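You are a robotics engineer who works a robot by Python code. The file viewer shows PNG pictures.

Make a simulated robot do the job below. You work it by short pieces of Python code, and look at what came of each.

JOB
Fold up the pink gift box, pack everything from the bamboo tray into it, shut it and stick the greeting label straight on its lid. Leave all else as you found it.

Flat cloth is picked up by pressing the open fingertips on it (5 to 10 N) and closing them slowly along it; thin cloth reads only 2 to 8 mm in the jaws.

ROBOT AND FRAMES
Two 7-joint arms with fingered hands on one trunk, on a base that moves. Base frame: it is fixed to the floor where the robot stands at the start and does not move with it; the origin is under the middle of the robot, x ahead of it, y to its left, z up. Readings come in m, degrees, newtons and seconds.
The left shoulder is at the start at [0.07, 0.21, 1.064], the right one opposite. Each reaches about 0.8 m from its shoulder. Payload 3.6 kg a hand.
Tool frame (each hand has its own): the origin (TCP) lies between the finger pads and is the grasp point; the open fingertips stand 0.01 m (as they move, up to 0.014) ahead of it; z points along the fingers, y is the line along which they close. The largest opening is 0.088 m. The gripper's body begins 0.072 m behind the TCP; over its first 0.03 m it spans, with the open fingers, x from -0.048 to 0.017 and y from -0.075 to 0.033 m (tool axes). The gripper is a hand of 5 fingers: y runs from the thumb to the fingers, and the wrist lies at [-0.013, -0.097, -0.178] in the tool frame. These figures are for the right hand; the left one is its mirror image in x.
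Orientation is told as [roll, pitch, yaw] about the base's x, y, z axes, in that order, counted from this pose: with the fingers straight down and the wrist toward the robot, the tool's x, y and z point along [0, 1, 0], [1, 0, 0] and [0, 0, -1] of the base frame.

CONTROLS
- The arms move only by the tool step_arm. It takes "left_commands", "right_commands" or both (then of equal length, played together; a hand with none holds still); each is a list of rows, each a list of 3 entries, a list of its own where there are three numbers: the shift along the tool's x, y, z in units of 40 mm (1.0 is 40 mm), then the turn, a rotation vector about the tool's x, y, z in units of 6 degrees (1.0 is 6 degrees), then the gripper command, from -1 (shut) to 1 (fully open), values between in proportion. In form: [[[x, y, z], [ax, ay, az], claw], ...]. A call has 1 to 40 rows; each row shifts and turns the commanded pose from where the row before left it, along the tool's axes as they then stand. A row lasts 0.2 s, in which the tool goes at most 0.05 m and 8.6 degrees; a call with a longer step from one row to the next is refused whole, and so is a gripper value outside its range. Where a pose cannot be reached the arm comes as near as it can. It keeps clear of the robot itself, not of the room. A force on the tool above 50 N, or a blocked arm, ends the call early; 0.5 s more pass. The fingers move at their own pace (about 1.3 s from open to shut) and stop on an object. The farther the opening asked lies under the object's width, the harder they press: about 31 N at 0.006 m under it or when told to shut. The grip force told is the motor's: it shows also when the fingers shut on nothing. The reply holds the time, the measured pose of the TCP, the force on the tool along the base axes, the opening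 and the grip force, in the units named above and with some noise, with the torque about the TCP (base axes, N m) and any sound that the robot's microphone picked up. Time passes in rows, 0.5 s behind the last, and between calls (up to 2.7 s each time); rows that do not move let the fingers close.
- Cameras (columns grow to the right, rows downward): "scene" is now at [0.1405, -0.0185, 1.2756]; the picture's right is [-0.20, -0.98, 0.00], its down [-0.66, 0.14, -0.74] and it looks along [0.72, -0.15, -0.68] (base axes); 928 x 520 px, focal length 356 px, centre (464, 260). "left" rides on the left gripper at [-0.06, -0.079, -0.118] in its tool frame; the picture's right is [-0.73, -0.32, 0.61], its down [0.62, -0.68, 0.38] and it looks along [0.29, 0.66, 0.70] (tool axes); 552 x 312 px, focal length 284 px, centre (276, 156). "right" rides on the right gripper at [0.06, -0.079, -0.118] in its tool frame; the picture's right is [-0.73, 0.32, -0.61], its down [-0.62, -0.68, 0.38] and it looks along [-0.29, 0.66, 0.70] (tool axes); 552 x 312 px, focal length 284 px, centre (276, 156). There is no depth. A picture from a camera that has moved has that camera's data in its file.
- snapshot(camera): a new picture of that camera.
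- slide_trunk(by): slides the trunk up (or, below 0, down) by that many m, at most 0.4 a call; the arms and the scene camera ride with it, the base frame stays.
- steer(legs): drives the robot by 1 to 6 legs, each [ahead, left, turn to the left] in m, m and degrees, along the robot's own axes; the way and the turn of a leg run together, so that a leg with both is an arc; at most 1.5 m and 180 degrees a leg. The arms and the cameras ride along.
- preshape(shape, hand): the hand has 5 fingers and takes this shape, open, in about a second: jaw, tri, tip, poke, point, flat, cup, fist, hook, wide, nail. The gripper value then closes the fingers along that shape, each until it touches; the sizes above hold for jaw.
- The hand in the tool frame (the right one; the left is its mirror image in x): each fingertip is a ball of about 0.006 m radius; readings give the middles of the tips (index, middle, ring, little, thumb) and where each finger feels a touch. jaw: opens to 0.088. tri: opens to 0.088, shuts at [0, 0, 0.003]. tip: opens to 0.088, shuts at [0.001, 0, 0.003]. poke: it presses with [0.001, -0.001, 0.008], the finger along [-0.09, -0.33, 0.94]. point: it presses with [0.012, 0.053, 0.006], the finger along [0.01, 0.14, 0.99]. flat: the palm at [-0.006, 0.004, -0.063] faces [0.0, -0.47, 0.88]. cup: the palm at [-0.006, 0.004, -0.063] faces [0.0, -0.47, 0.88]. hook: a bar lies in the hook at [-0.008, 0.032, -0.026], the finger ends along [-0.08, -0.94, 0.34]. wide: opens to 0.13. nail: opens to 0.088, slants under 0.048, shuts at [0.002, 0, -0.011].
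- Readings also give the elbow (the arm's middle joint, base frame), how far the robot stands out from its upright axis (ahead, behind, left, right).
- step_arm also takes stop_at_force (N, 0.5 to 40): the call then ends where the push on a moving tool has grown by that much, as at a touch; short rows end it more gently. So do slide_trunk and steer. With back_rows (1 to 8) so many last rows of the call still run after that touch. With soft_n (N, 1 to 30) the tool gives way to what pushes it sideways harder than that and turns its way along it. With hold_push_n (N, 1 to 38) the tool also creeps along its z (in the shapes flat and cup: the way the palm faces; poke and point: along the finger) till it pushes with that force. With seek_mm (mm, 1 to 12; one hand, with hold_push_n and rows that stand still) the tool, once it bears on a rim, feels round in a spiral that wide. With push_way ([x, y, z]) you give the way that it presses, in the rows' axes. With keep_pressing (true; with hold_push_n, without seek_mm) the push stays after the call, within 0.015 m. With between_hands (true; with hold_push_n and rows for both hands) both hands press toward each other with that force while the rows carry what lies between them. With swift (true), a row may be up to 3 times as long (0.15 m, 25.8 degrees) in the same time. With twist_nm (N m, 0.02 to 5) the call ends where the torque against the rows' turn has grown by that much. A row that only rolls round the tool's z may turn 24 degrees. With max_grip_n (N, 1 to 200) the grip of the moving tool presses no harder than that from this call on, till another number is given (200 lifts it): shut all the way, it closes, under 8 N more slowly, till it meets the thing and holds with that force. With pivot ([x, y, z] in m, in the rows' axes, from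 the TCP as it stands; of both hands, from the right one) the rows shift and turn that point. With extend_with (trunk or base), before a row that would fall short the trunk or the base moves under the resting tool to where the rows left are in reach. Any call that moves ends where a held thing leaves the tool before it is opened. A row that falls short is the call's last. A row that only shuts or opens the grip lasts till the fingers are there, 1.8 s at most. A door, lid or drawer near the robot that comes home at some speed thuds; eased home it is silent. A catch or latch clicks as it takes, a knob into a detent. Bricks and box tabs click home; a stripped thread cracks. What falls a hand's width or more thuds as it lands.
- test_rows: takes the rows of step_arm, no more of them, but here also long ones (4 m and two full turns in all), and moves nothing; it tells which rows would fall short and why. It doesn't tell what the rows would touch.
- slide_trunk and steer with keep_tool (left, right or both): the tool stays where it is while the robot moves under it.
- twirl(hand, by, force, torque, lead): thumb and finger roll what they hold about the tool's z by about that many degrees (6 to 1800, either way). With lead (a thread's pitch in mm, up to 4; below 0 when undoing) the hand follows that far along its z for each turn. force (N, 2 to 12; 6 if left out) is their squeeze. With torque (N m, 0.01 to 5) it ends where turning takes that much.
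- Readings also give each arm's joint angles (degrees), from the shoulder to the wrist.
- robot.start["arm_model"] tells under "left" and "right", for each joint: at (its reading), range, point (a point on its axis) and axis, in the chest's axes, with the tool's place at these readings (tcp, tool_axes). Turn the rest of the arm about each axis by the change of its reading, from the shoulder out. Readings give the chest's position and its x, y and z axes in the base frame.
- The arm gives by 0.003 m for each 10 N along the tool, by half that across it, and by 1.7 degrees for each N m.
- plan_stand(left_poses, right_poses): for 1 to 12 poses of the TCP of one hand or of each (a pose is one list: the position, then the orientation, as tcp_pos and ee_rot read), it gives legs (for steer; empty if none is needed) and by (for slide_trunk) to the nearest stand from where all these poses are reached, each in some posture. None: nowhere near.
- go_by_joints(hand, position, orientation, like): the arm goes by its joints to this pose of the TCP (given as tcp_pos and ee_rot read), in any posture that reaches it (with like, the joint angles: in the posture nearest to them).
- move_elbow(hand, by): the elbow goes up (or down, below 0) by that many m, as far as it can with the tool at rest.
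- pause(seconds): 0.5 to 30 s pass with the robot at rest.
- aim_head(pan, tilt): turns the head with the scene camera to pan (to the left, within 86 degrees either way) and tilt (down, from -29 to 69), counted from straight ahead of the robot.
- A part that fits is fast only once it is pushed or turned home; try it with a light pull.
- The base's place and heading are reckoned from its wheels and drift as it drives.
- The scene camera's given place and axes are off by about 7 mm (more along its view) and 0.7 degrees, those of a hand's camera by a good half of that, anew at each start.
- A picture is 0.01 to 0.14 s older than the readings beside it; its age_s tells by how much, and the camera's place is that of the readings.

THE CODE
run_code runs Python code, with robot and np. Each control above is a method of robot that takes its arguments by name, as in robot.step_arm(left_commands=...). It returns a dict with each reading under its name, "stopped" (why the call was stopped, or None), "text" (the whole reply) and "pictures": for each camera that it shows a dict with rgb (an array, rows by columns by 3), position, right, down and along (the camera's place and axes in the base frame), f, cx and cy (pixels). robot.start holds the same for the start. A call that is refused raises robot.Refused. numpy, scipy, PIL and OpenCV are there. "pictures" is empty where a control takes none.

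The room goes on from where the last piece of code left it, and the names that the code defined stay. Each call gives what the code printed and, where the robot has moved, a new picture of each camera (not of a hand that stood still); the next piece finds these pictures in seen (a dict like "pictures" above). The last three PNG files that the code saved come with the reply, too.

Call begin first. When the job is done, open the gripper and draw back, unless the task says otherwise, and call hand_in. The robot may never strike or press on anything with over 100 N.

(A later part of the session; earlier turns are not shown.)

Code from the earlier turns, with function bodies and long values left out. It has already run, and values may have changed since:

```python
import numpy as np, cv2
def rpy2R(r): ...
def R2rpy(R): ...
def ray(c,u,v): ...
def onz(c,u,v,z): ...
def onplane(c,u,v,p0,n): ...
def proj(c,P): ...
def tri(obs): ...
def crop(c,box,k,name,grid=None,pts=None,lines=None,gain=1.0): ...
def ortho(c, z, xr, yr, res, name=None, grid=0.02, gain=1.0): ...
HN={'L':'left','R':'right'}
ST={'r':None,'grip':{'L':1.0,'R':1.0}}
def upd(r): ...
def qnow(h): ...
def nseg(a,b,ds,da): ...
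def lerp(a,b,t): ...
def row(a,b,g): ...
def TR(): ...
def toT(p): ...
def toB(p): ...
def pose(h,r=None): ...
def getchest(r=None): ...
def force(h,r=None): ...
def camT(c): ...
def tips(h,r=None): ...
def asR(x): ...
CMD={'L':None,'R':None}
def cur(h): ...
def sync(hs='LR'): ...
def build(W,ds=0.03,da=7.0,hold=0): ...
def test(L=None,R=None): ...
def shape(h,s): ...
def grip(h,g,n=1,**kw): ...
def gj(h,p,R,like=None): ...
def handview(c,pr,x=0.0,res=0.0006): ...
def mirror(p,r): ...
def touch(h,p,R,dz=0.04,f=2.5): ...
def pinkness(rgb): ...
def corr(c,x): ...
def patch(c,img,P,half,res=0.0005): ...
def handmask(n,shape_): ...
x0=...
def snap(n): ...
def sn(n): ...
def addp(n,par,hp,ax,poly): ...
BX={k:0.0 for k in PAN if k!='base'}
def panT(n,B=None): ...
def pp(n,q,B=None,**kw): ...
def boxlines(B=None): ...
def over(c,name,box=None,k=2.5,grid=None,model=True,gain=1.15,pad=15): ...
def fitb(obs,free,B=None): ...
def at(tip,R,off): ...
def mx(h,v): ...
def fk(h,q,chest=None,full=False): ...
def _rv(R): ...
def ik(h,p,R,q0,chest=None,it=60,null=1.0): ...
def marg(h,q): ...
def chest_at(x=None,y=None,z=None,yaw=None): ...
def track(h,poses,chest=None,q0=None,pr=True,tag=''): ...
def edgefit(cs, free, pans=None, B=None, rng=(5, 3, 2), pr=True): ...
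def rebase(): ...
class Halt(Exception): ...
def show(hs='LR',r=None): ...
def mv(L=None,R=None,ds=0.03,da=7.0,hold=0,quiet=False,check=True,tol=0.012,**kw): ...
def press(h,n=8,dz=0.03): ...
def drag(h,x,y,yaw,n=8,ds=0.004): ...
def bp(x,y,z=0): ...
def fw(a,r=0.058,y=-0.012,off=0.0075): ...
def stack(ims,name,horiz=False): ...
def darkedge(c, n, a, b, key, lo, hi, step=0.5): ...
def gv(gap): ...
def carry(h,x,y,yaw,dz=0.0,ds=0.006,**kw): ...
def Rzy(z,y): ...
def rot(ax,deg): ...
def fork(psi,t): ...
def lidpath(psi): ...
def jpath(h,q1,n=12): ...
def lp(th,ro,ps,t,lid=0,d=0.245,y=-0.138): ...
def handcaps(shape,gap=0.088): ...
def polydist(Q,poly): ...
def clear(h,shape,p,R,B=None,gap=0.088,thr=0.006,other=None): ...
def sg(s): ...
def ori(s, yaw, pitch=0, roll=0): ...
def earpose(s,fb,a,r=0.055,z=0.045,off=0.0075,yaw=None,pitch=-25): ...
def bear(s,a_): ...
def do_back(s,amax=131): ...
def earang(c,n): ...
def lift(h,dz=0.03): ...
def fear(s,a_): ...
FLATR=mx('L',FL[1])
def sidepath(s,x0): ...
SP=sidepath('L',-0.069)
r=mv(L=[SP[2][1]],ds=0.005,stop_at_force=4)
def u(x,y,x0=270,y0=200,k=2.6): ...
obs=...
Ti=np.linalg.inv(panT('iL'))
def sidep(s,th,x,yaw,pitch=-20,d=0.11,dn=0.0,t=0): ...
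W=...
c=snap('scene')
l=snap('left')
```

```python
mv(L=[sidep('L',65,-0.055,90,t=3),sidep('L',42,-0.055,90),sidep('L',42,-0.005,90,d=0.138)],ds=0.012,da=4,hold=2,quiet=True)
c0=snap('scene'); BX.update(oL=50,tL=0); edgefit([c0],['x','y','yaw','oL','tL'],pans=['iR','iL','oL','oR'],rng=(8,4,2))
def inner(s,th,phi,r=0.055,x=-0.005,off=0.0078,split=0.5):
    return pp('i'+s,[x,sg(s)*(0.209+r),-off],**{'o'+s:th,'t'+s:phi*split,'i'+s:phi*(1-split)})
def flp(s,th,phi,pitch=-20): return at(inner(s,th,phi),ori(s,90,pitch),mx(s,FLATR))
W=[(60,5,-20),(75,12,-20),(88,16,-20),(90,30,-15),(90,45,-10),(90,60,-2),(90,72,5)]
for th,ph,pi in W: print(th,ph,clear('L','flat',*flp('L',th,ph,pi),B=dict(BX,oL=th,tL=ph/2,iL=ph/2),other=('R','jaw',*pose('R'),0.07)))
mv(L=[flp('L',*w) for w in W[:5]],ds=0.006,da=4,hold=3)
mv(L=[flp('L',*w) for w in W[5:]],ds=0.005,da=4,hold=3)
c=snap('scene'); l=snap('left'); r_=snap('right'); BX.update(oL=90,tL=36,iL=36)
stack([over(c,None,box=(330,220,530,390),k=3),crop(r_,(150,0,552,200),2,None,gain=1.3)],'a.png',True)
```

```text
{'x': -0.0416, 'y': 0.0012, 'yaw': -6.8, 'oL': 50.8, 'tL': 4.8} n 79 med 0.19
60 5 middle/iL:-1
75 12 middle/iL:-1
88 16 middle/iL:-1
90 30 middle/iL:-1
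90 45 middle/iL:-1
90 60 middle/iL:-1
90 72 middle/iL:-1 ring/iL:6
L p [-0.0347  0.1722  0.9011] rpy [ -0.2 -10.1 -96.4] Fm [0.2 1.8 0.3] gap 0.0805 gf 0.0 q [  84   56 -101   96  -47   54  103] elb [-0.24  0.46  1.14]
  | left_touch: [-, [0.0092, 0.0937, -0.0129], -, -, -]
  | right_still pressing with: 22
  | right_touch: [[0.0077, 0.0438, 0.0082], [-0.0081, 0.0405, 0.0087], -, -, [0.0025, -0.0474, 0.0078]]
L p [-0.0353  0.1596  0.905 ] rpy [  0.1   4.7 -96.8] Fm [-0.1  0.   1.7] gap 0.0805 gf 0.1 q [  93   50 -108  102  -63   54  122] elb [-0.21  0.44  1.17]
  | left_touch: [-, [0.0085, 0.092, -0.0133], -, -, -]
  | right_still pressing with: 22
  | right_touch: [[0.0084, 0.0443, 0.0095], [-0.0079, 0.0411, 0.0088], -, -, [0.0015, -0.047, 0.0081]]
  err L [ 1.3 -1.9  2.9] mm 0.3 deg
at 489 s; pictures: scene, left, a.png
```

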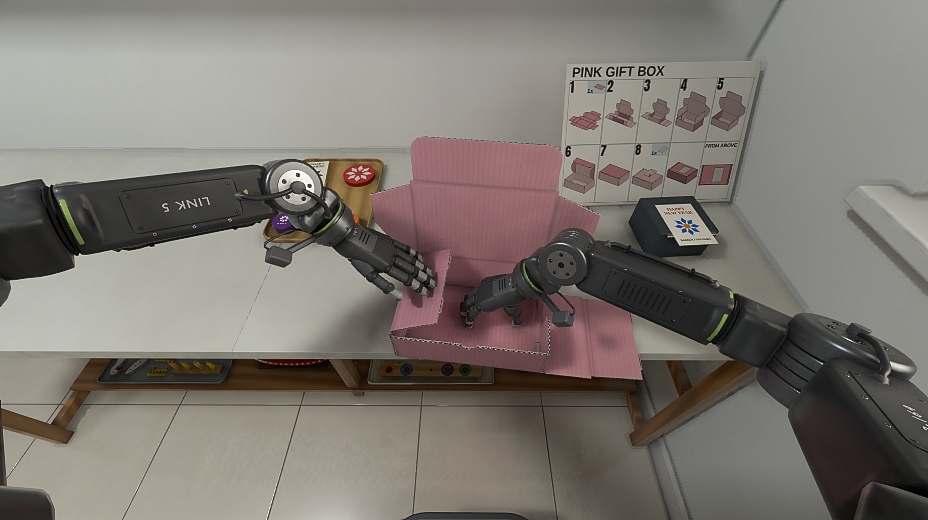

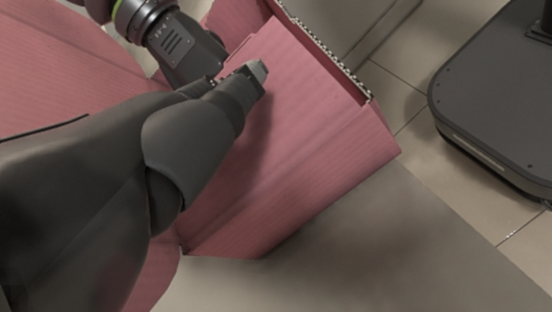

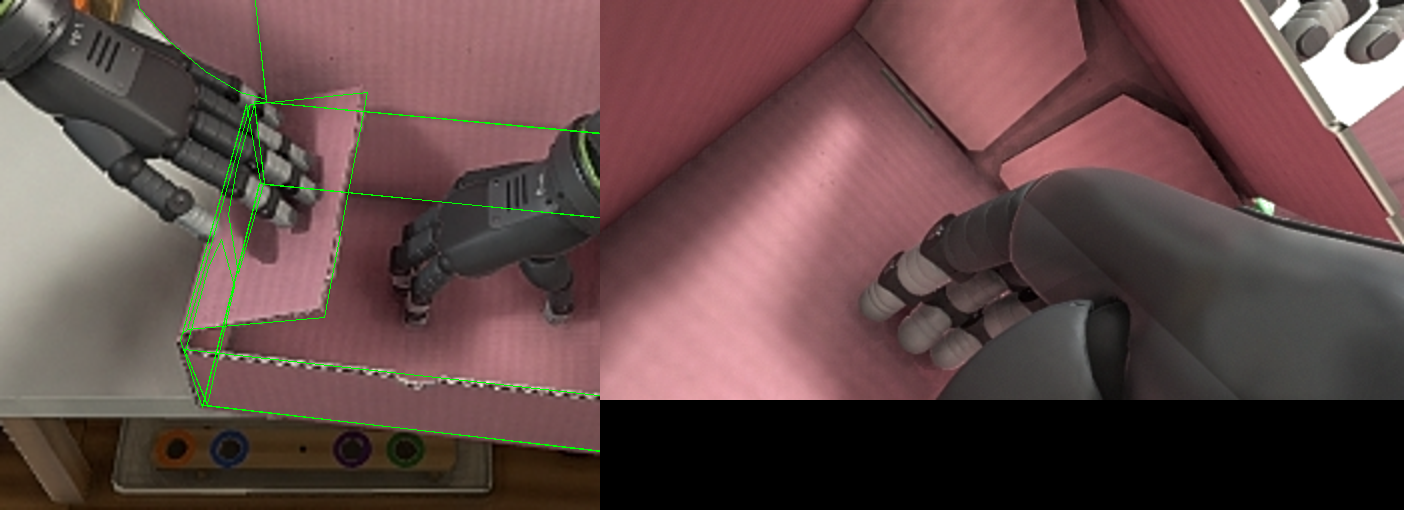

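```python
mv(L=[flp('L',90,45,-10),flp('L',80,25,-20),flp('L',60,10,-20),at(bp(-0.005,0.26,0.13),ori('L',90,-20),mx('L',FLATR))],ds=0.012,da=5,quiet=True)
shape('L','jaw')
c=snap('scene'); BX.update(oL=54,tL=12,iL=12); edgefit([c],['oL','tL'],pans=['iL','oL'],rng=(10,6,3,2))
def jawp(s,th,phi,r=0.055,pitch=None,zt=None,x=-0.009,sq=0.0):
    # middle fingertip on the inner wall; thumb on the outer wall at height zt, or the jaw wide open at a given pitch
    F=inner(s,th,phi,r=r,x=x+0.009)
    if zt is None: gap=0.088
    else:
        T=pp('o'+s,[x+0.009,sg(s)*(0.1235+zt),-0.0075+sq],**{'o'+s:th}); d=F-T; L=np.linalg.norm(d)
        gap=L-0.012; pitch=-np.degrees(np.arcsin(d[2]/L))
    w=at(F,ori(s,90,pitch),mx(s,(-0.009,gap/2+0.006,0.003)))
    return (w[0],w[1],gv(gap)),gap,pitch
JW=[dict(th=50,phi=15,pitch=-42),dict(th=65,phi=28,pitch=-42),dict(th=80,phi=40,pitch=-38),dict(th=90,phi=52,pitch=-35),dict(th=90,phi=65,pitch=-33),dict(th=90,phi=78,zt=0.058),dict(th=90,phi=90,zt=0.058),dict(th=90,phi=105,zt=0.055),dict(th=90,phi=120,zt=0.05),dict(th=90,phi=135,zt=0.045),dict(th=90,phi=150,zt=0.038),dict(th=90,phi=165,zt=0.032),dict(th=90,phi=180,zt=0.028)]
for j in JW:
    w,gap,pi=jawp('L',**j); print(j,round(gap,3),round(pi),clear('L','jaw',w[0],w[1],B=dict(BX,oL=j['th'],tL=j['phi']/2,iL=j['phi']/2),gap=gap,other=('R','jaw',*pose('R'),0.07)))
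test(L=[jawp('L',**j)[0] for j in JW])
over(c,'a.png',box=(290,200,560,390),k=2.6)
```

```text
{'oL': 65.3, 'tL': 18.4} n 44 med 0.26
{'th': 50, 'phi': 15, 'pitch': -42} 0.088 -42 index/iL:0 middle/iL:0 ring/iL:1 little/iL:5
{'th': 65, 'phi': 28, 'pitch': -42} 0.088 -42 middle/iL:0 index/iL:1 ring/iL:2
{'th': 80, 'phi': 40, 'pitch': -38} 0.088 -38 middle/iL:0 index/iL:1 ring/iL:3
{'th': 90, 'phi': 52, 'pitch': -35} 0.088 -35 middle/iL:0 index/iL:1 ring/iL:3
{'th': 90, 'phi': 65, 'pitch': -33} 0.088 -33 middle/iL:0 index/iL:1 ring/iL:3
{'th': 90, 'phi': 78, 'zt': 0.058} 0.066 -35 middle/iL:0 thumb/oL:0 index/iL:1 ring/iL:3 thumb/feL:3
{'th': 90, 'phi': 90, 'zt': 0.058} 0.063 -26 middle/iL:0 thumb/oL:0 index/iL:1 ring/iL:3 thumb/feL:3
{'th': 90, 'phi': 105, 'zt': 0.055} 0.059 -17 thumb/oL:-1 middle/iL:0 index/iL:1 thumb/feL:2 ring/iL:3 thumb/tL:6
{'th': 90, 'phi': 120, 'zt': 0.05} 0.054 -10 thumb/oL:-1 middle/iL:0 index/iL:1 ring/iL:2 thumb/feL:2 thumb/tL:4
{'th': 90, 'phi': 135, 'zt': 0.045} 0.046 -3 thumb/oL:-1 middle/iL:0 thumb/tL:0 index/iL:1 ring/iL:2 thumb/feL:2 thumb/iL:5
{'th': 90, 'phi': 150, 'zt': 0.038} 0.036 1 thumb/oL:-1 thumb/tL:-1 middle/iL:0 index/iL:1 ring/iL:2 thumb/feL:2 thumb/iL:6
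{'th': 90, 'phi': 165, 'zt': 0.032} 0.024 5 thumb/oL:-1 index/iL:0 middle/iL:0 thumb/tL:0 ring/iL:1 thumb/feL:2 little/iL:6
{'th': 90, 'phi': 180, 'zt': 0.028} 0.01 10 thumb/oL:-1 index/iL:0 middle/iL:0 thumb/tL:0 ring/iL:1 thumb/feL:2 little/iL:3 index/feL:4 middle/beL:4 ring/beL:4 middle/feL:5 thumb/iL:6
every row is in reach
left fingertips at the last pose, as now bent (base frame): [[0.535, 0.132, 0.82], [0.549, 0.134, 0.819], [0.565, 0.133, 0.821], [0.577, 0.135, 0.839], [0.517, 0.224, 0.836]]
at 494 s; pictures: scene, left, a.png
```

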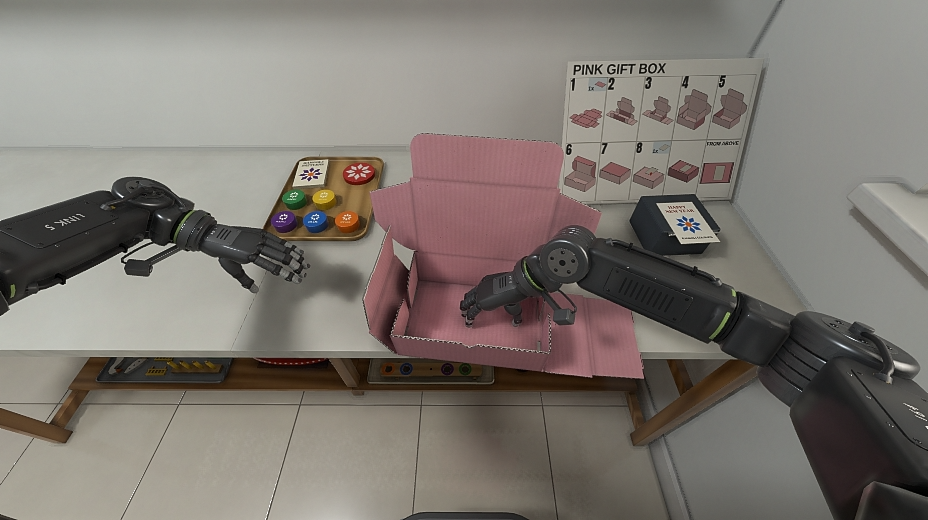

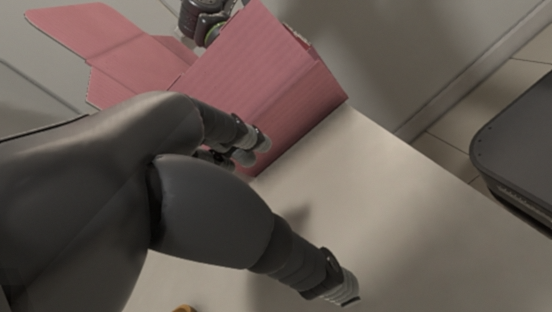

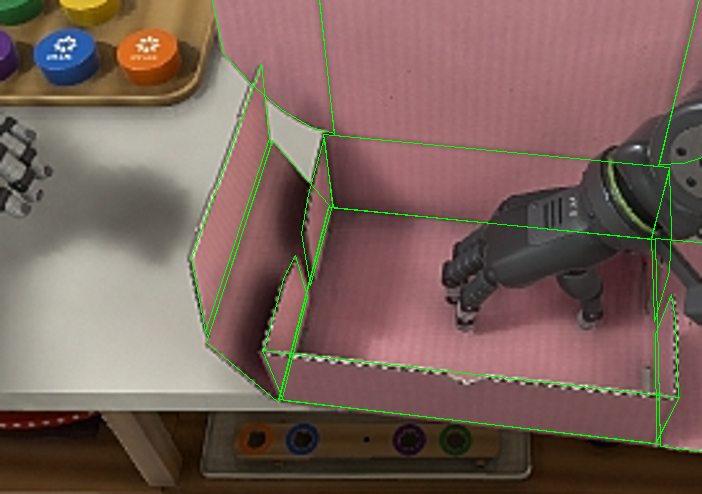

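```python
sync('L')
JW=[dict(th=55,phi=25,pitch=-40),dict(th=68,phi=32,pitch=-40),dict(th=80,phi=40,pitch=-38),dict(th=90,phi=52,pitch=-35),dict(th=90,phi=65,pitch=-33),dict(th=90,phi=78,zt=0.058),dict(th=90,phi=90,zt=0.058),dict(th=90,phi=105,zt=0.054),dict(th=90,phi=120,zt=0.048),dict(th=90,phi=135,zt=0.042),dict(th=90,phi=150,zt=0.035),dict(th=90,phi=165,zt=0.029),dict(th=90,phi=180,zt=0.0245)]
JP=[jawp('L',**j)[0] for j in JW]
mv(L=[(JP[0][0]+[0,0.02,0.01],JP[0][1]),JP[0]],ds=0.015,quiet=True)
mv(L=JP[1:5],ds=0.007,da=4,hold=1,quiet=True)
def jstep(s,w,n=4,**kw):
    # arm moves in n rows; the opening changes once, in the second row
    h=s; a_=cur(h); b_=(np.array(w[0]),w[1]); g0=ST['grip'][h]; rows=[]; prev=a_
    for i in range(1,n+1):
        nx=lerp(a_,b_,i/n); rows.append(row(prev,nx,g0 if i<2 else w[2])); prev=nx
    rows+= [[[0,0,0],[0,0,0],float(w[2])]]*2
    t=robot.test_rows(**{HN[h]+'_commands':rows})['text']
    if 'every row is in reach' not in t: raise Halt(t)
    r=upd(robot.step_arm(**{HN[h]+'_commands':rows},**kw)); ST['grip'][h]=w[2]; CMD[h]=b_
    if r['stopped'] or 'out of reach' in r['text']: CMD[h]=None; show(h); raise Halt('stopped')
    Ti=np.linalg.inv(panT('base')); tp=tips(h)@Ti[:3,:3].T+Ti[:3,3]
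    print('F',np.round(force(h),1),'gap',r[HN[h]+'_finger_gap'],'gf',r[HN[h]+'_grip_force'],'mid',tp[1],'thumb',tp[4],'touch',[int(t is not None and t!='-') for t in r.get(HN[h]+'_touch',[])],[l for l in r['text'].split('\n') if 'sound' in l or 'click' in l])
    return r
for w in JP[5:9]: jstep('L',w,max_grip_n=12)
c=snap('scene'); l=snap('left'); r_=snap('right'); BX.update(oL=90,tL=60,iL=60)
stack([over(c,None,box=(330,220,530,390),k=3),crop(l,(200,0,500,312),1.63,None,gain=1.3),crop(r_,(150,0,552,312),1.3,None,gain=1.3)],'a.png',True)
```

```text
err L [0.8 0.2 2.9] mm 0.1 deg
  err L [ 2.7 -0.   2.5] mm 0.1 deg
F [0.2 2.8 1.6] gap 0.067 gf 4.6 mid [0.0019 0.0675 0.1049] thumb [-0.0075  0.1292  0.0611] touch [1, 1, 0, 0, 1] []
F [0.  0.7 2.2] gap 0.0616 gf 0.5 mid [0.002  0.0659 0.0934] thumb [-0.0078  0.1298  0.0606] touch [1, 1, 0, 0, 0] []
F [-0.1 -0.2  1.5] gap 0.0625 gf 0.0 mid [0.0009 0.0643 0.077 ] thumb [-0.0086  0.1329  0.0539] touch [0, 1, 0, 0, 0] []
F [-1.6 -0.1  1. ] gap 0.0556 gf 0.0 mid [0.0015 0.0644 0.0628] thumb [-0.0071  0.131   0.0486] touch [1, 1, 0, 0, 0] []
at 508 s; pictures: scene, left, a.png
```

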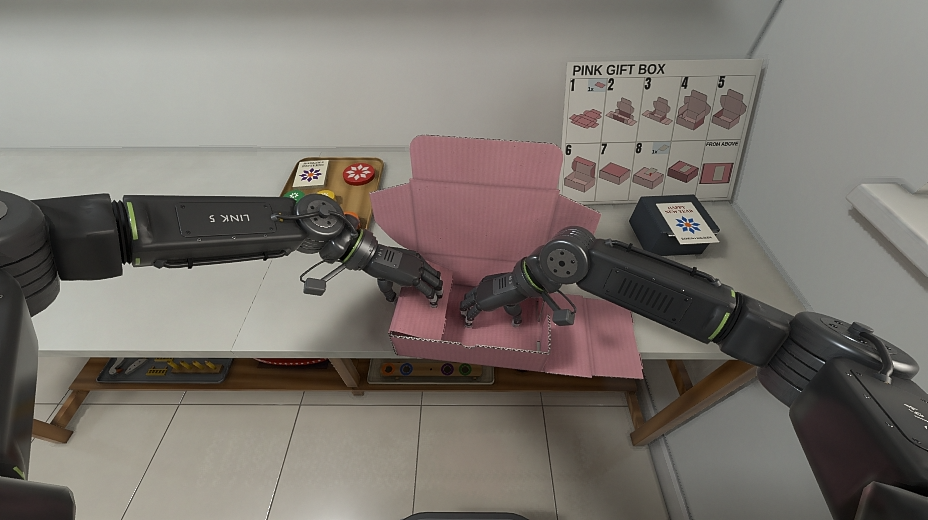

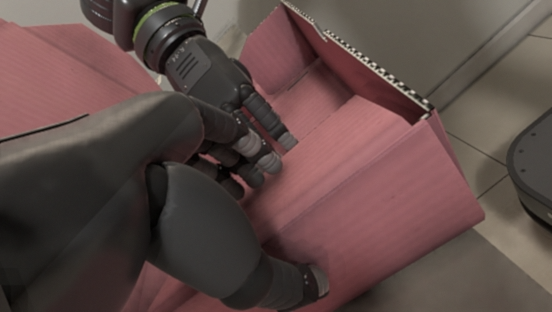

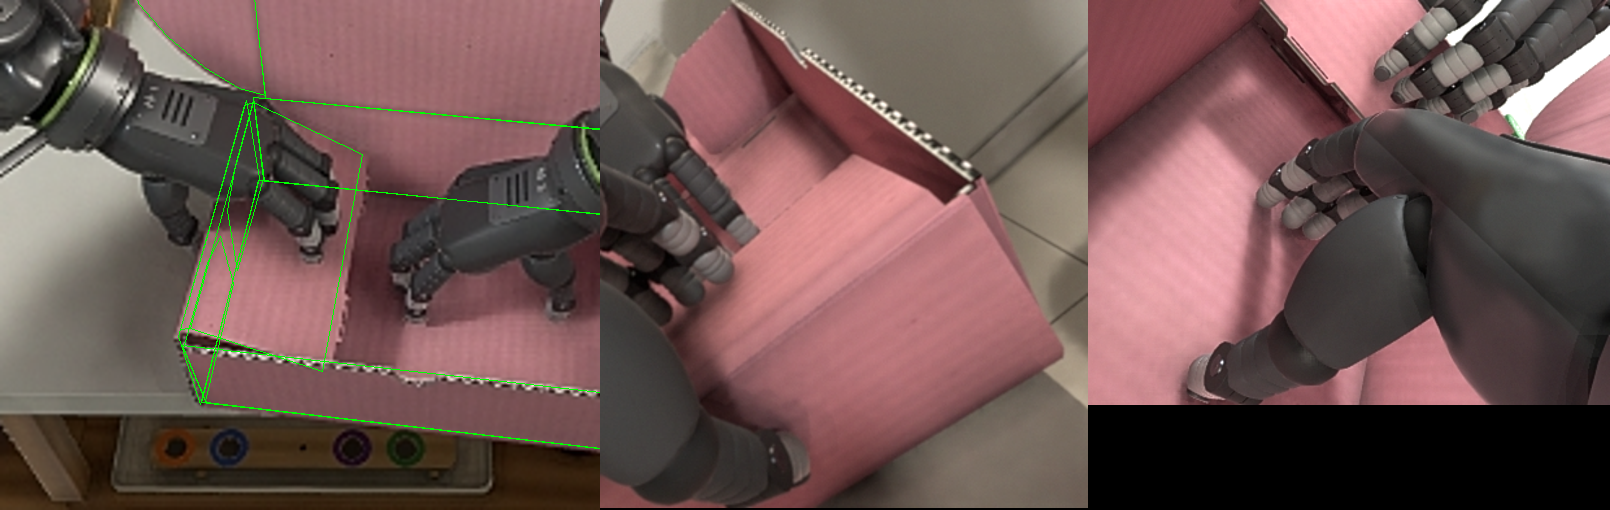

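```python
sync('L')
for w in JP[9:12]: jstep('L',w,max_grip_n=12)
c=snap('scene'); l=snap('left'); r_=snap('right'); BX.update(oL=90,tL=82,iL=82); show('L')
stack([over(c,None,box=(330,220,530,390),k=3),crop(l,(200,0,500,312),1.63,None,gain=1.3),crop(r_,(150,0,552,312),1.3,None,gain=1.3)],'a.png',True)
```

```text
F [ 1.5 -0.5  1.1] gap 0.0408 gf 1.9 mid [0.0017 0.0762 0.049 ] thumb [-0.0088  0.1296  0.0456] touch [1, 1, 0, 0, 1] []
F [0.1 0.6 2.5] gap 0.0322 gf 1.3 mid [-0.0006  0.0858  0.0389] thumb [-0.0098  0.1298  0.0371] touch [1, 1, 0, 0, 1] []
F [ 0.2 -1.   6.2] gap 0.0234 gf 4.3 mid [-0.0005  0.0972  0.0297] thumb [-0.0101  0.1301  0.0313] touch [1, 1, 1, 0, 1] []
L p [-0.0384  0.1155  0.8351] rpy [  0.1   0.7 -96.7] Fm [ 0.  -0.1  5.2] gap 0.0234 gf 4.3 q [  98   37 -130   96  -42   34  106] elb [-0.17  0.39  1.18]
  | left_touch: [[-0.0051, 0.0127, 0.0042], [0.0093, 0.0145, 0.0038], [0.0221, 0.0117, 0.0015], -, [-0.0008, -0.011, 0.0027]]
  | right_still pressing with: 22
  | right_touch: [[0.0071, 0.0439, 0.0086], [-0.0075, 0.0403, 0.0093], -, -, [0.0022, -0.0469, 0.0089]]
at 514 s; pictures: scene, left, a.png
```

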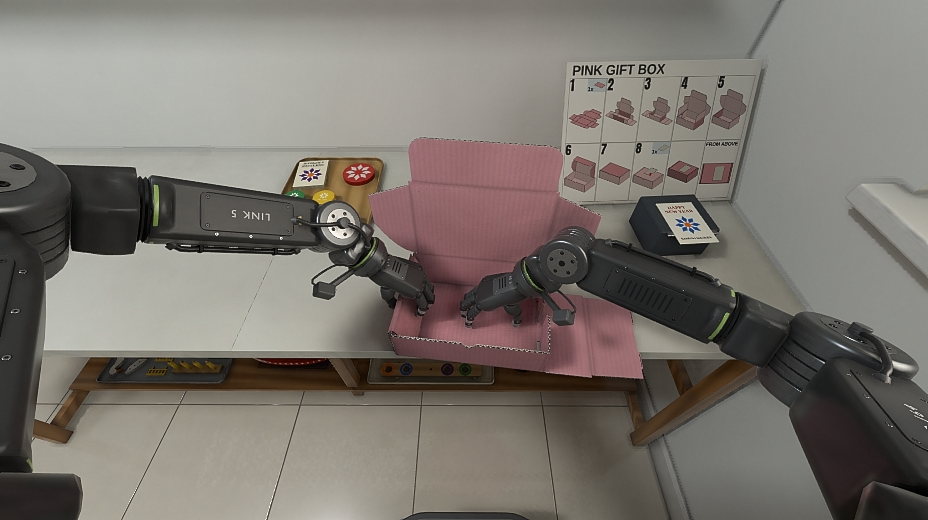

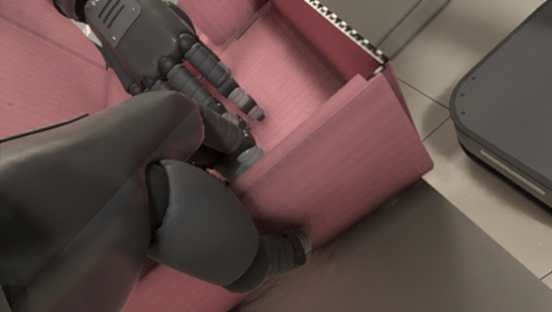

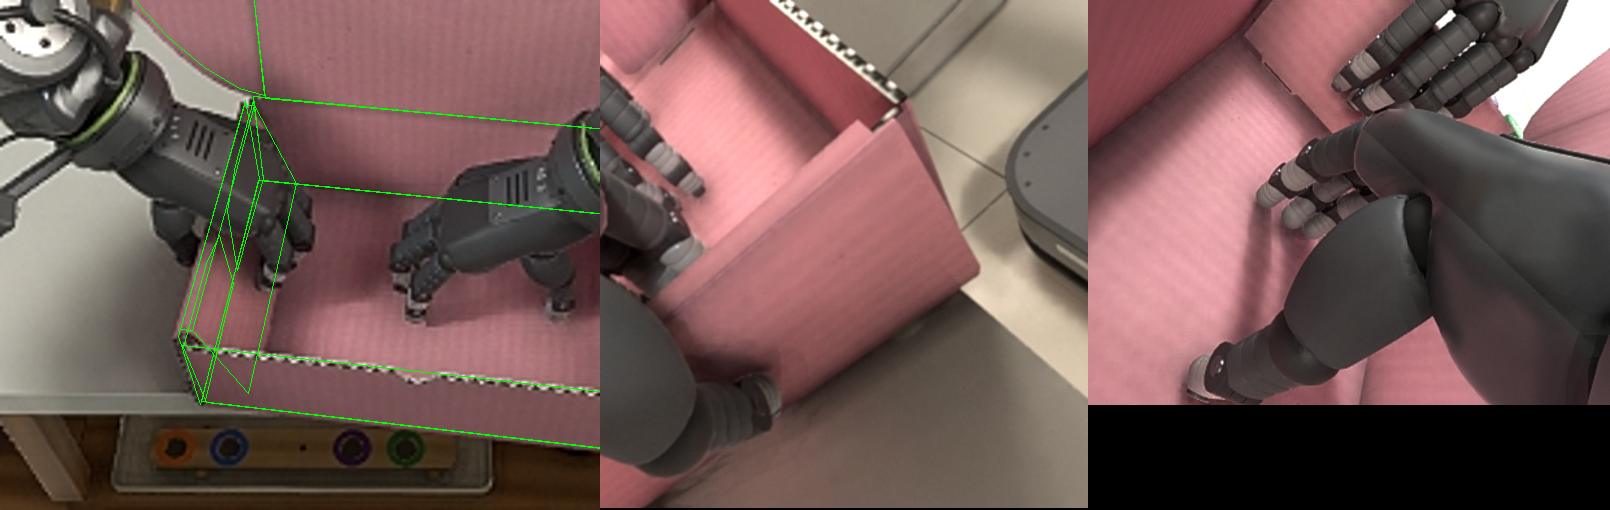

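```python
w=JP[12]; p=w[0].copy(); p[2]=cur('L')[0][2]-0.001
r=jstep('L',(p,w[1],gv(0.012)),max_grip_n=12); show('L')
r=jstep('L',(p,w[1],gv(0.004)),n=2,max_grip_n=12); show('L')
c=snap('scene'); l=snap('left'); r_=snap('right'); BX.update(oL=90,tL=90,iL=90)
stack([over(c,None,box=(330,220,530,390),k=3),crop(l,(200,0,500,312),1.63,None,gain=1.3),crop(r_,(200,0,380,130),3,None,gain=1.3)],'a.png',True)
```

```text
F [  0.6 -11.6   4.4] gap 0.0226 gf 12.4 mid [-0.0003  0.0958  0.0295] thumb [-0.0092  0.1299  0.0318] touch [1, 1, 1, 1, 1] []
L p [-0.0374  0.1167  0.8344] rpy [  0.    1.2 -97. ] Fm [ -0.1 -10.9   4.6] gap 0.0226 gf 12.4 q [  99   37 -130   96  -42   34  106] elb [-0.17  0.39  1.18]
  | left_touch: [[-0.0048, 0.0155, 0.0045], [0.009, 0.0146, 0.0041], [0.0232, 0.0139, 0.001], [0.036, 0.0114, -0.0089], [0.0001, -0.0098, 0.0007]]
  | right_still pressing with: 22
  | right_touch: [[0.0076, 0.0434, 0.009], [-0.0076, 0.0417, 0.0087], -, -, [0.0032, -0.0453, 0.0093]]
F [ -0.8 -12.1   4. ] gap 0.0226 gf 12.6 mid [0.0005 0.0963 0.0296] thumb [-0.0095  0.1299  0.0318] touch [1, 1, 1, 1, 1] []
L p [-0.0377  0.1167  0.8344] rpy [  0.    1.2 -97. ] Fm [ -0.3 -11.4   4.3] gap 0.0226 gf 12.6 q [  99   37 -130   96  -42   34  106] elb [-0.17  0.39  1.18]
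  | left_touch: [[-0.0046, 0.0151, 0.0043], [0.0105, 0.0156, 0.0052], [0.0229, 0.0146, 0.0012], [0.0373, 0.0102, -0.0091], [0.0007, -0.0088, 0.0008]]
  | right_still pressing with: 22
  | right_touch: [[0.0072, 0.0439, 0.0085], [-0.0077, 0.0424, 0.0082], -, -, [0.0018, -0.0451, 0.0089]]
at 516 s; pictures: scene, a.png
```

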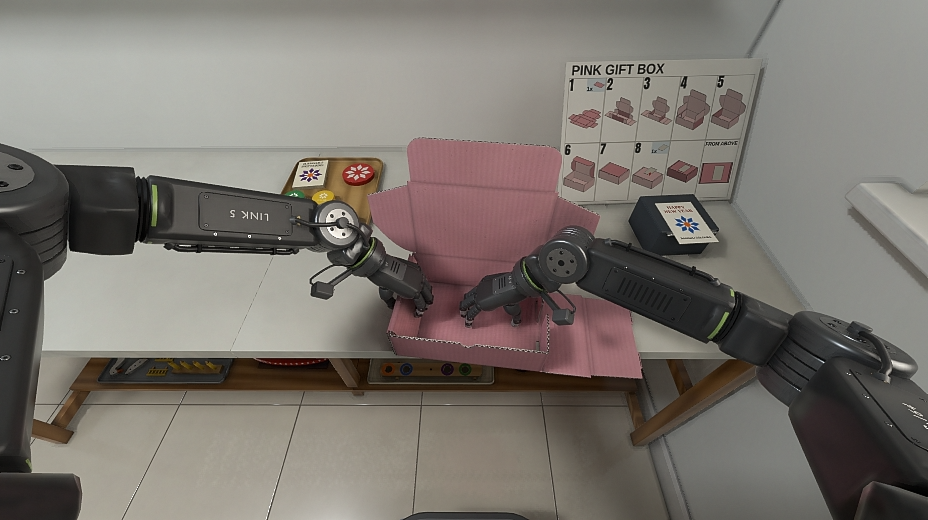

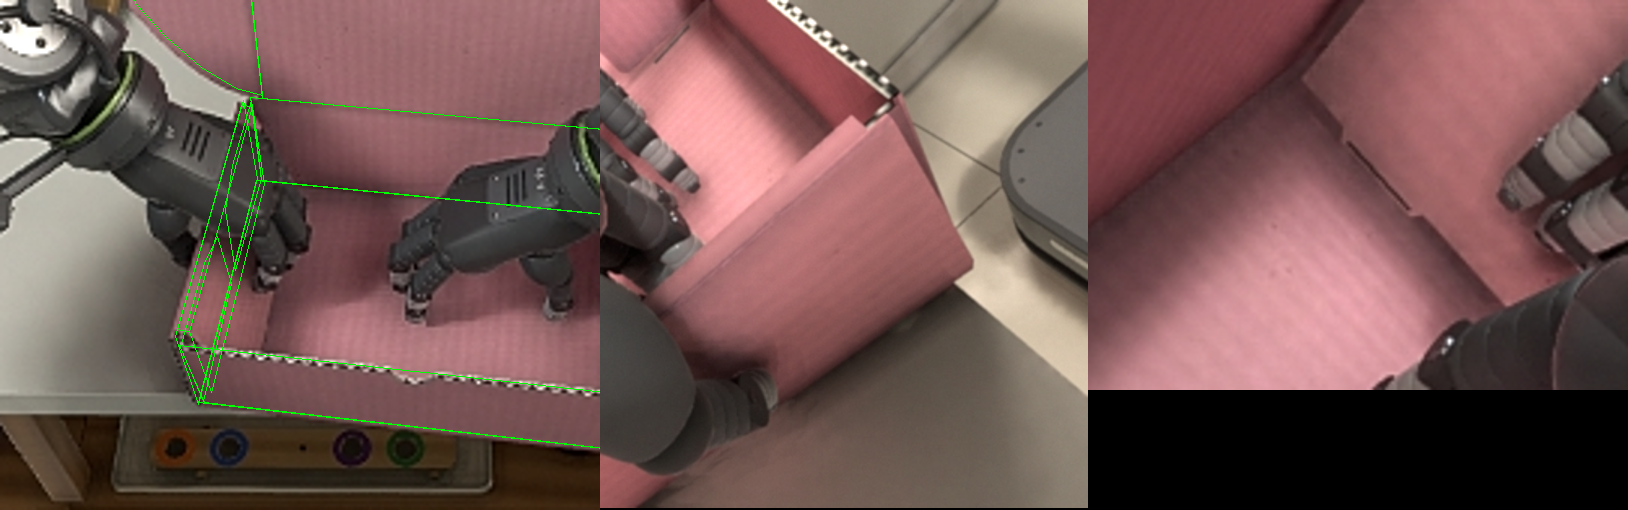

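```python
c=snap('scene'); l=snap('left'); r_=snap('right')
BX.update(oL=90,tL=80,iL=80); edgefit([c],['x','y','yaw','B'],pans=['lid','tuck','wR','wL','iR','oR'],rng=(4,2))
stack([crop(l,(310,40,420,130),7,None,gain=1.3,grid=10),crop(r_,(255,0,345,90),7,None,gain=1.3,grid=10)],'a.png',True)
stack([over(l,None,box=(310,40,420,130),k=7),over(r_,None,box=(255,0,345,90),k=7)],'b.png',True)
p,R=cur('L'); mv(L=[(p+[0,-0.004,0.001],None)],ds=0.002,hold=2)
```

```text
{'x': -0.0415, 'y': 0.0018, 'yaw': -6.6, 'B': 87.8} n 102 med 0.26
L p [-0.0382  0.1157  0.8355] rpy [ -0.2   1.3 -97. ] Fm [-2.7 -6.   3.7] gap 0.0224 gf 12.3 q [  99   37 -130   96  -42   34  106] elb [-0.17  0.39  1.18]
  | left_touch: [[-0.0046, 0.0138, 0.0032], [0.0099, 0.0145, 0.0042], [0.0228, 0.0129, 0.0015], [0.036, 0.0085, -0.0089], [-0.0007, -0.0104, 0.0024]]
  | right_still pressing with: 22
  | right_touch: [[0.0084, 0.0441, 0.0093], [-0.0076, 0.0421, 0.0092], -, -, [0.0018, -0.0459, 0.009]]
  err L [-1.8 -1.7  2.1] mm 0.3 deg
at 517 s; pictures: scene, a.png, b.png
```

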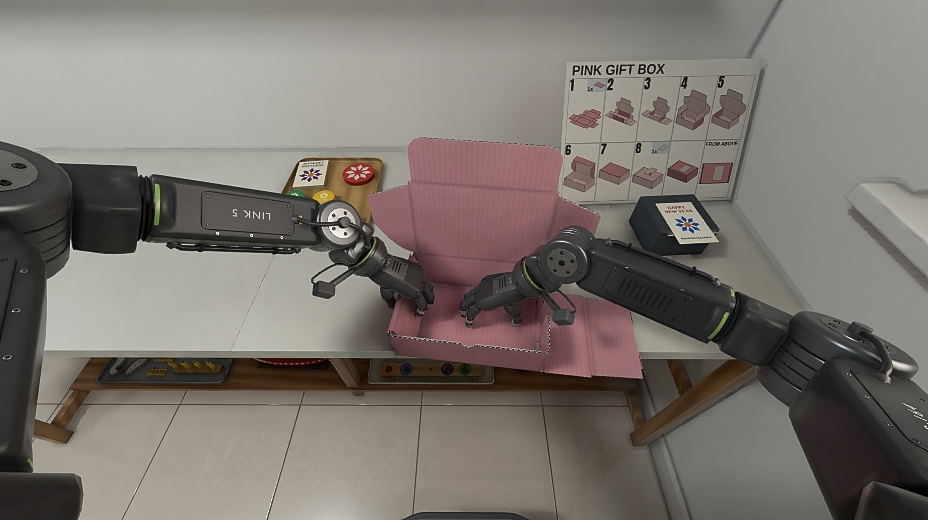

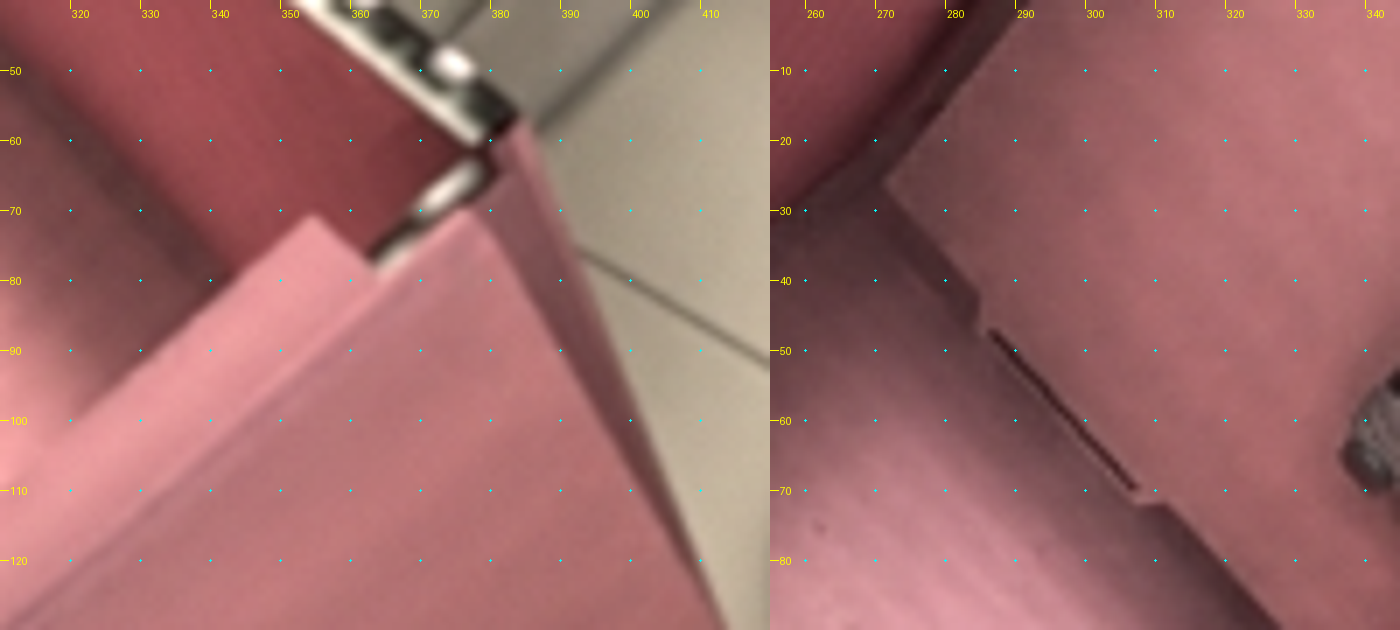

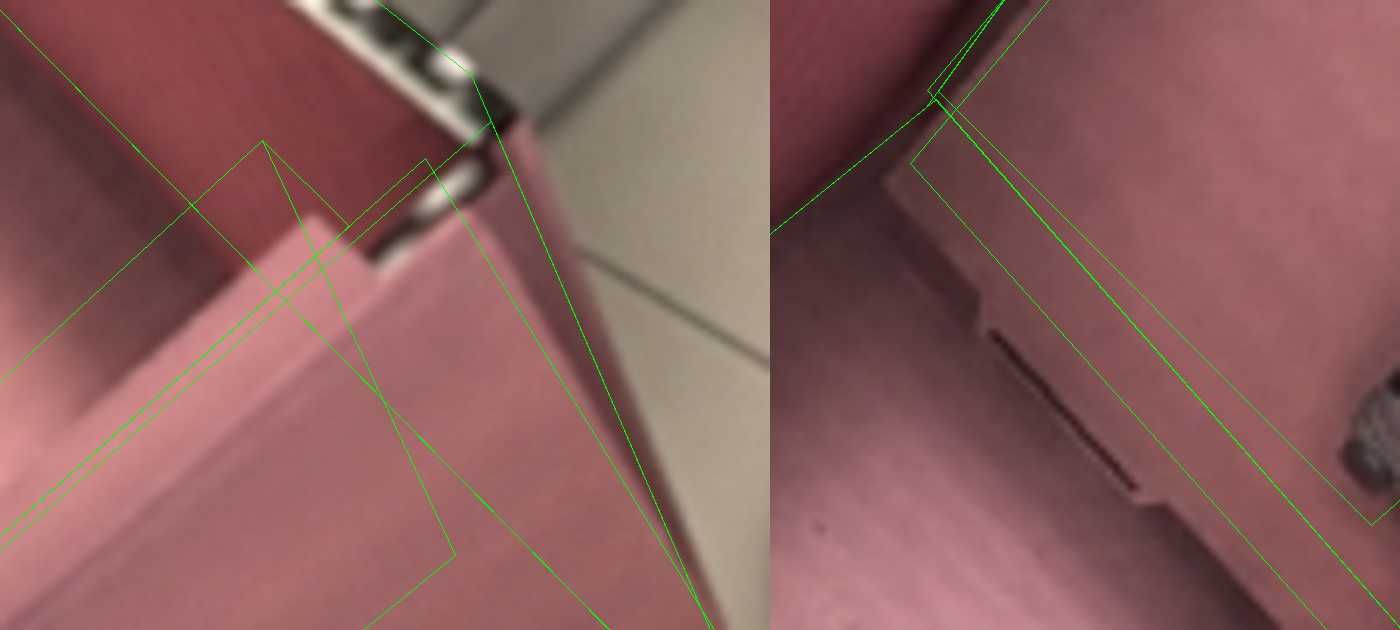

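```python
sync('L'); p,R=pose('L')
mv(L=[(p+[0.001,-0.002,0.001],None)],ds=0.002,hold=2,quiet=True)
for gN in (18,24,31):
    r=mv(L=[(None,None,-1)],hold=5,max_grip_n=gN)
    if r['left_finger_gap']<0.018: break
```

```text
L p [-0.037   0.1165  0.8353] rpy [ -0.3   1.4 -96.9] Fm [-2.7 -2.3  1.8] gap 0.0195 gf 18.0 q [  99   37 -131   96  -42   34  106] elb [-0.17  0.39  1.18]
  | left_touch: [[-0.0049, 0.0132, 0.0036], [0.01, 0.0126, 0.0032], [0.0231, 0.0114, 0.001], [0.0355, 0.0086, -0.009], [-0.001, -0.0108, 0.0014]]
  | right_still pressing with: 22
  | right_touch: [[0.0082, 0.0443, 0.0088], [-0.0085, 0.042, 0.009], -, -, [0.0025, -0.0465, 0.0076]]
  err L [ 0.3  2.8 -1.2] mm 0.2 deg
L p [-0.0369  0.117   0.8352] rpy [ -0.2   1.4 -96.9] Fm [-3.1  0.3  1.7] gap 0.0152 gf 23.7 q [  99   37 -131   96  -42   34  106] elb [-0.17  0.39  1.18]
  | left_touch: [[-0.004, 0.0097, 0.0028], [0.0081, 0.0096, 0.0035], [0.0222, 0.0092, -0.0008], [0.0364, 0.007, -0.0095], [-0.001, -0.0103, 0.0021]]
  | right_still pressing with: 22
  | right_touch: [[0.008, 0.0439, 0.0086], [-0.0084, 0.0422, 0.0095], -, -, [0.0021, -0.0456, 0.0078]]
  err L [ 0.3  3.3 -1.3] mm 0.1 deg
at 521 s; pictures: scene, left
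```

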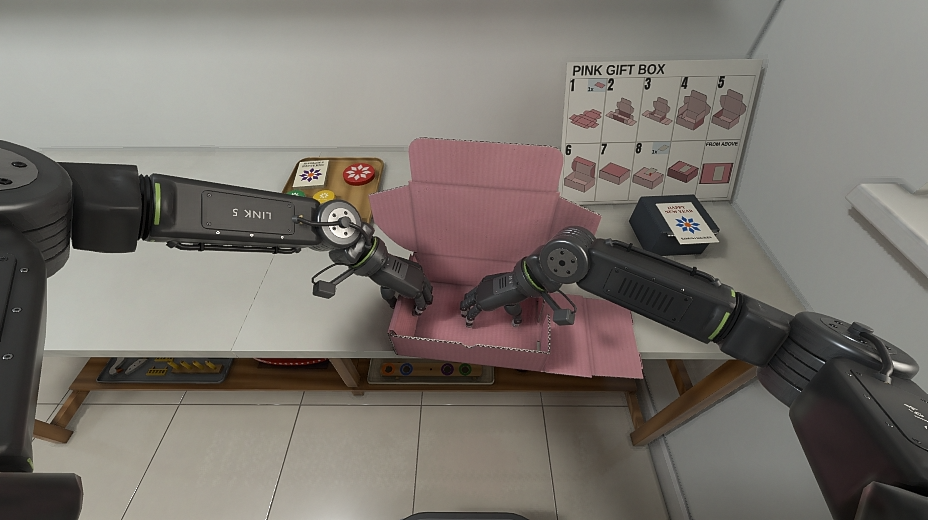

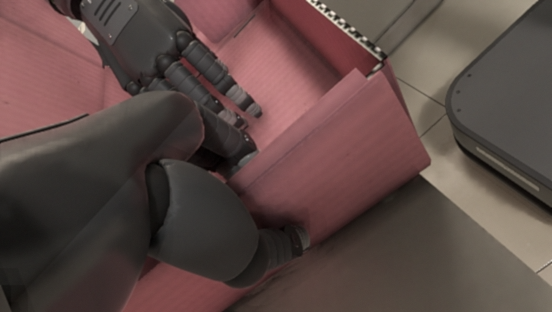

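```python
r=mv(L=[(None,None,-1)],hold=5,max_grip_n=200)
p,R=cur('L'); r=mv(L=[(p+[0,0.002,0],None,-1)],hold=4)
c=snap('scene'); l=snap('left'); r_=snap('right'); BX.update(oL=90,tL=90,iL=90)
stack([over(c,None,box=(330,220,530,390),k=3),crop(l,(280,20,440,180),3.2,None,gain=1.3),crop(r_,(240,0,350,110),4.6,None,gain=1.3)],'a.png',True)
```

```text
L p [-0.0363  0.118   0.8341] rpy [ -0.2   1.4 -96.9] Fm [-2.8  6.3  0.8] gap 0.0095 gf 30.9 q [  99   37 -131   96  -42   34  106] elb [-0.17  0.39  1.18]
  | left_touch: [[-0.0031, 0.0039, 0.0019], [0.0091, 0.0044, 0.0015], [0.0236, 0.0039, -0.0013], [0.0358, 0.0039, -0.0103], [-0.0004, -0.0053, 0.0014]]
  | right_still pressing with: 22
  | right_touch: [[0.0078, 0.0436, 0.0085], [-0.0069, 0.0404, 0.0086], -, -, [0.003, -0.0468, 0.0065]]
  | heard: click, click
  err L [ 0.9  4.2 -2.4] mm 0.1 deg
L p [-0.0364  0.1185  0.8343] rpy [ -0.2   1.4 -97. ] Fm [-3.7  3.5 -0.1] gap 0.0092 gf 30.8 q [  99   37 -131   96  -42   34  106] elb [-0.17  0.39  1.18]
  | left_touch: [[-0.0031, 0.0048, 0.0016], [0.0102, 0.0053, 0.0004], [0.0229, 0.0048, -0.001], [0.0366, 0.0044, -0.0099], [0.0001, -0.0046, 0.0012]]
  | right_still pressing with: 22
  | right_touch: [[0.0086, 0.0445, 0.0097], [-0.0077, 0.0404, 0.0087], -, -, [0.0031, -0.0473, 0.0074]]
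  err L [ 0.9  2.8 -2.2] mm 0.1 deg
at 525 s; pictures: scene, left, a.png
```

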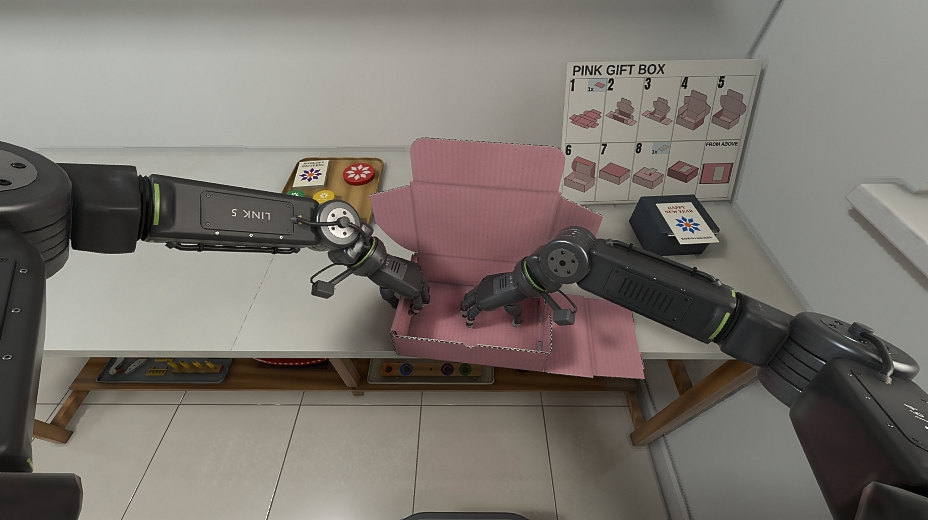

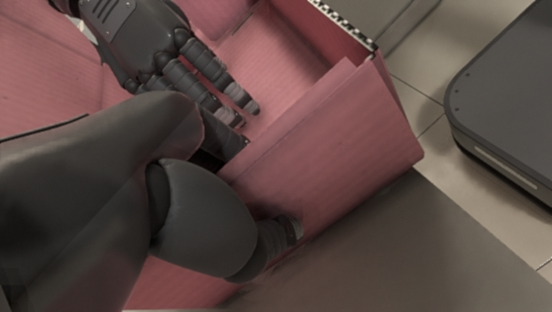

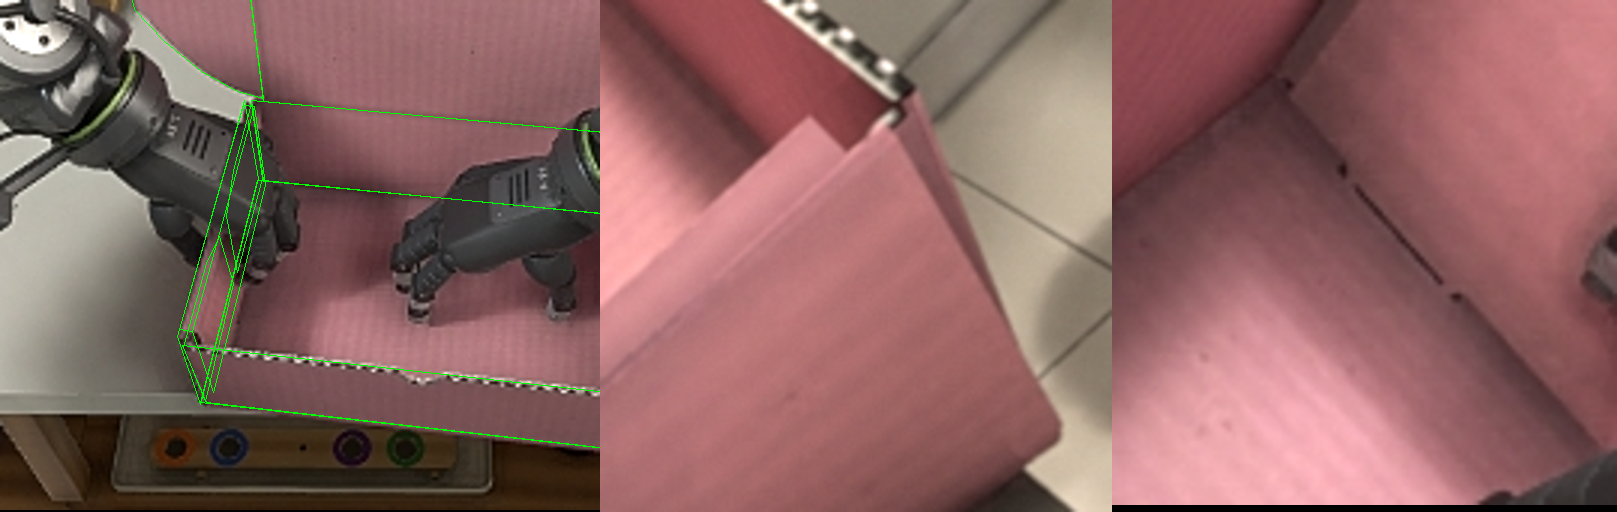

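```python
sync('L'); grip('L',gv(0.04),n=2,quiet=True); sync('L')
p,R=pose('L'); mv(L=[(p+[0,0,0.075],None)],ds=0.012,quiet=True)
lift('R',0.03)
mv(R=[(bp(0.0,-0.04,0.115),None),(bp(-0.03,-0.26,0.13),ori('R',60,-20),1.0)],quiet=True)
shape('R','flat')
c=snap('scene'); edgefit([c],['x','y','yaw','B','lid'],pans=['lid','tuck','wR','wL','iR','oR'],rng=(4,2))
over(c,'a.png',box=(350,200,660,390),k=3,model=False)
mv(L=[(bp(-0.003,0.10,0.12),ori('L',88),gv(0.07)),(bp(-0.003,0.037,0.115),None),(bp(-0.003,0.037,0.022),None)],ds=0.02,quiet=True)
print(clear('L','jaw',*pose('L'),gap=0.07))
press('L',22)
FLATR=np.array(ST['r']['right_fingertips'][1]); print(FLATR)
x0=(-0.121-bp(0,-0.2335)[0])/np.cos(np.radians(BX['yaw'])); print(x0)
SP=[(0,sidep('R',0,x0-0.045,42,dn=-0.05)),(0,sidep('R',0,x0-0.045,42,dn=0.016)),(0,sidep('R',0,x0,42,dn=0.016)),(5,sidep('R',0,x0,42)),(20,sidep('R',17,x0,48,t=4)),(32,sidep('R',30,x0,62,t=7)),(45,sidep('R',45,x0,78,t=8)),(60,sidep('R',60,x0,90,t=8)),(72,sidep('R',72,x0,90,t=8)),(85,sidep('R',85,x0,90,t=8))]
for th,w in SP: print(th,clear('R','flat',*w,B=dict(BX,oR=th,tR=8 if th>25 else 0)))
test(R=[w for th,w in SP]); track('R',[w for th,w in SP],q0=qnow('R'))
```

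```text
L p [-0.038   0.118   0.8341] rpy [ -0.2   1.5 -96.7] Fm [-0.4  0.5  0.2] gap 0.0403 gf 0.0 q [  99   37 -131   96  -42   34  106] elb [-0.17  0.39  1.18]
  | right_still pressing with: 22
  | right_touch: [[0.008, 0.0432, 0.0092], [-0.0067, 0.0409, 0.009], -, -, [0.0028, -0.0471, 0.0086]]
  | heard: click, click
  err L [ 3.   1.2 -1.5] mm 0.0 deg
R p [-0.0475 -0.0348  0.8177] rpy [ 0.2  0.  87.8] F [0.1 0.8 0.6] gap 0.07 gf 0.1 q [ 53  37 -72 100  82 -57 -36] elb [-0.22 -0.37  1.02]
  | stopped in row 3 (right hand): the held thing left the tool; the commanded pose is now the measured one
  err R [  1.6  -1.5 -23.1] mm 0.7 deg
Traceback (most recent call last):
  File "code62", line 4, in <module>
    lift('R',0.03)
    ~~~~^^^^^^^^^^
  File "code47", line 4, in lift
    sync(h); p,R=pose(h); mv(**{h:[(p+[0,0,dz],None)]},ds=0.01,quiet=True,tol=0.025); sync(h)
                          ~~^^^^^^^^^^^^^^^^^^^^^^^^^^^^^^^^^^^^^^^^^^^^^^^^^^^^^^^^
Halt: move ended badly
at 531 s; pictures: scene, right, left
```

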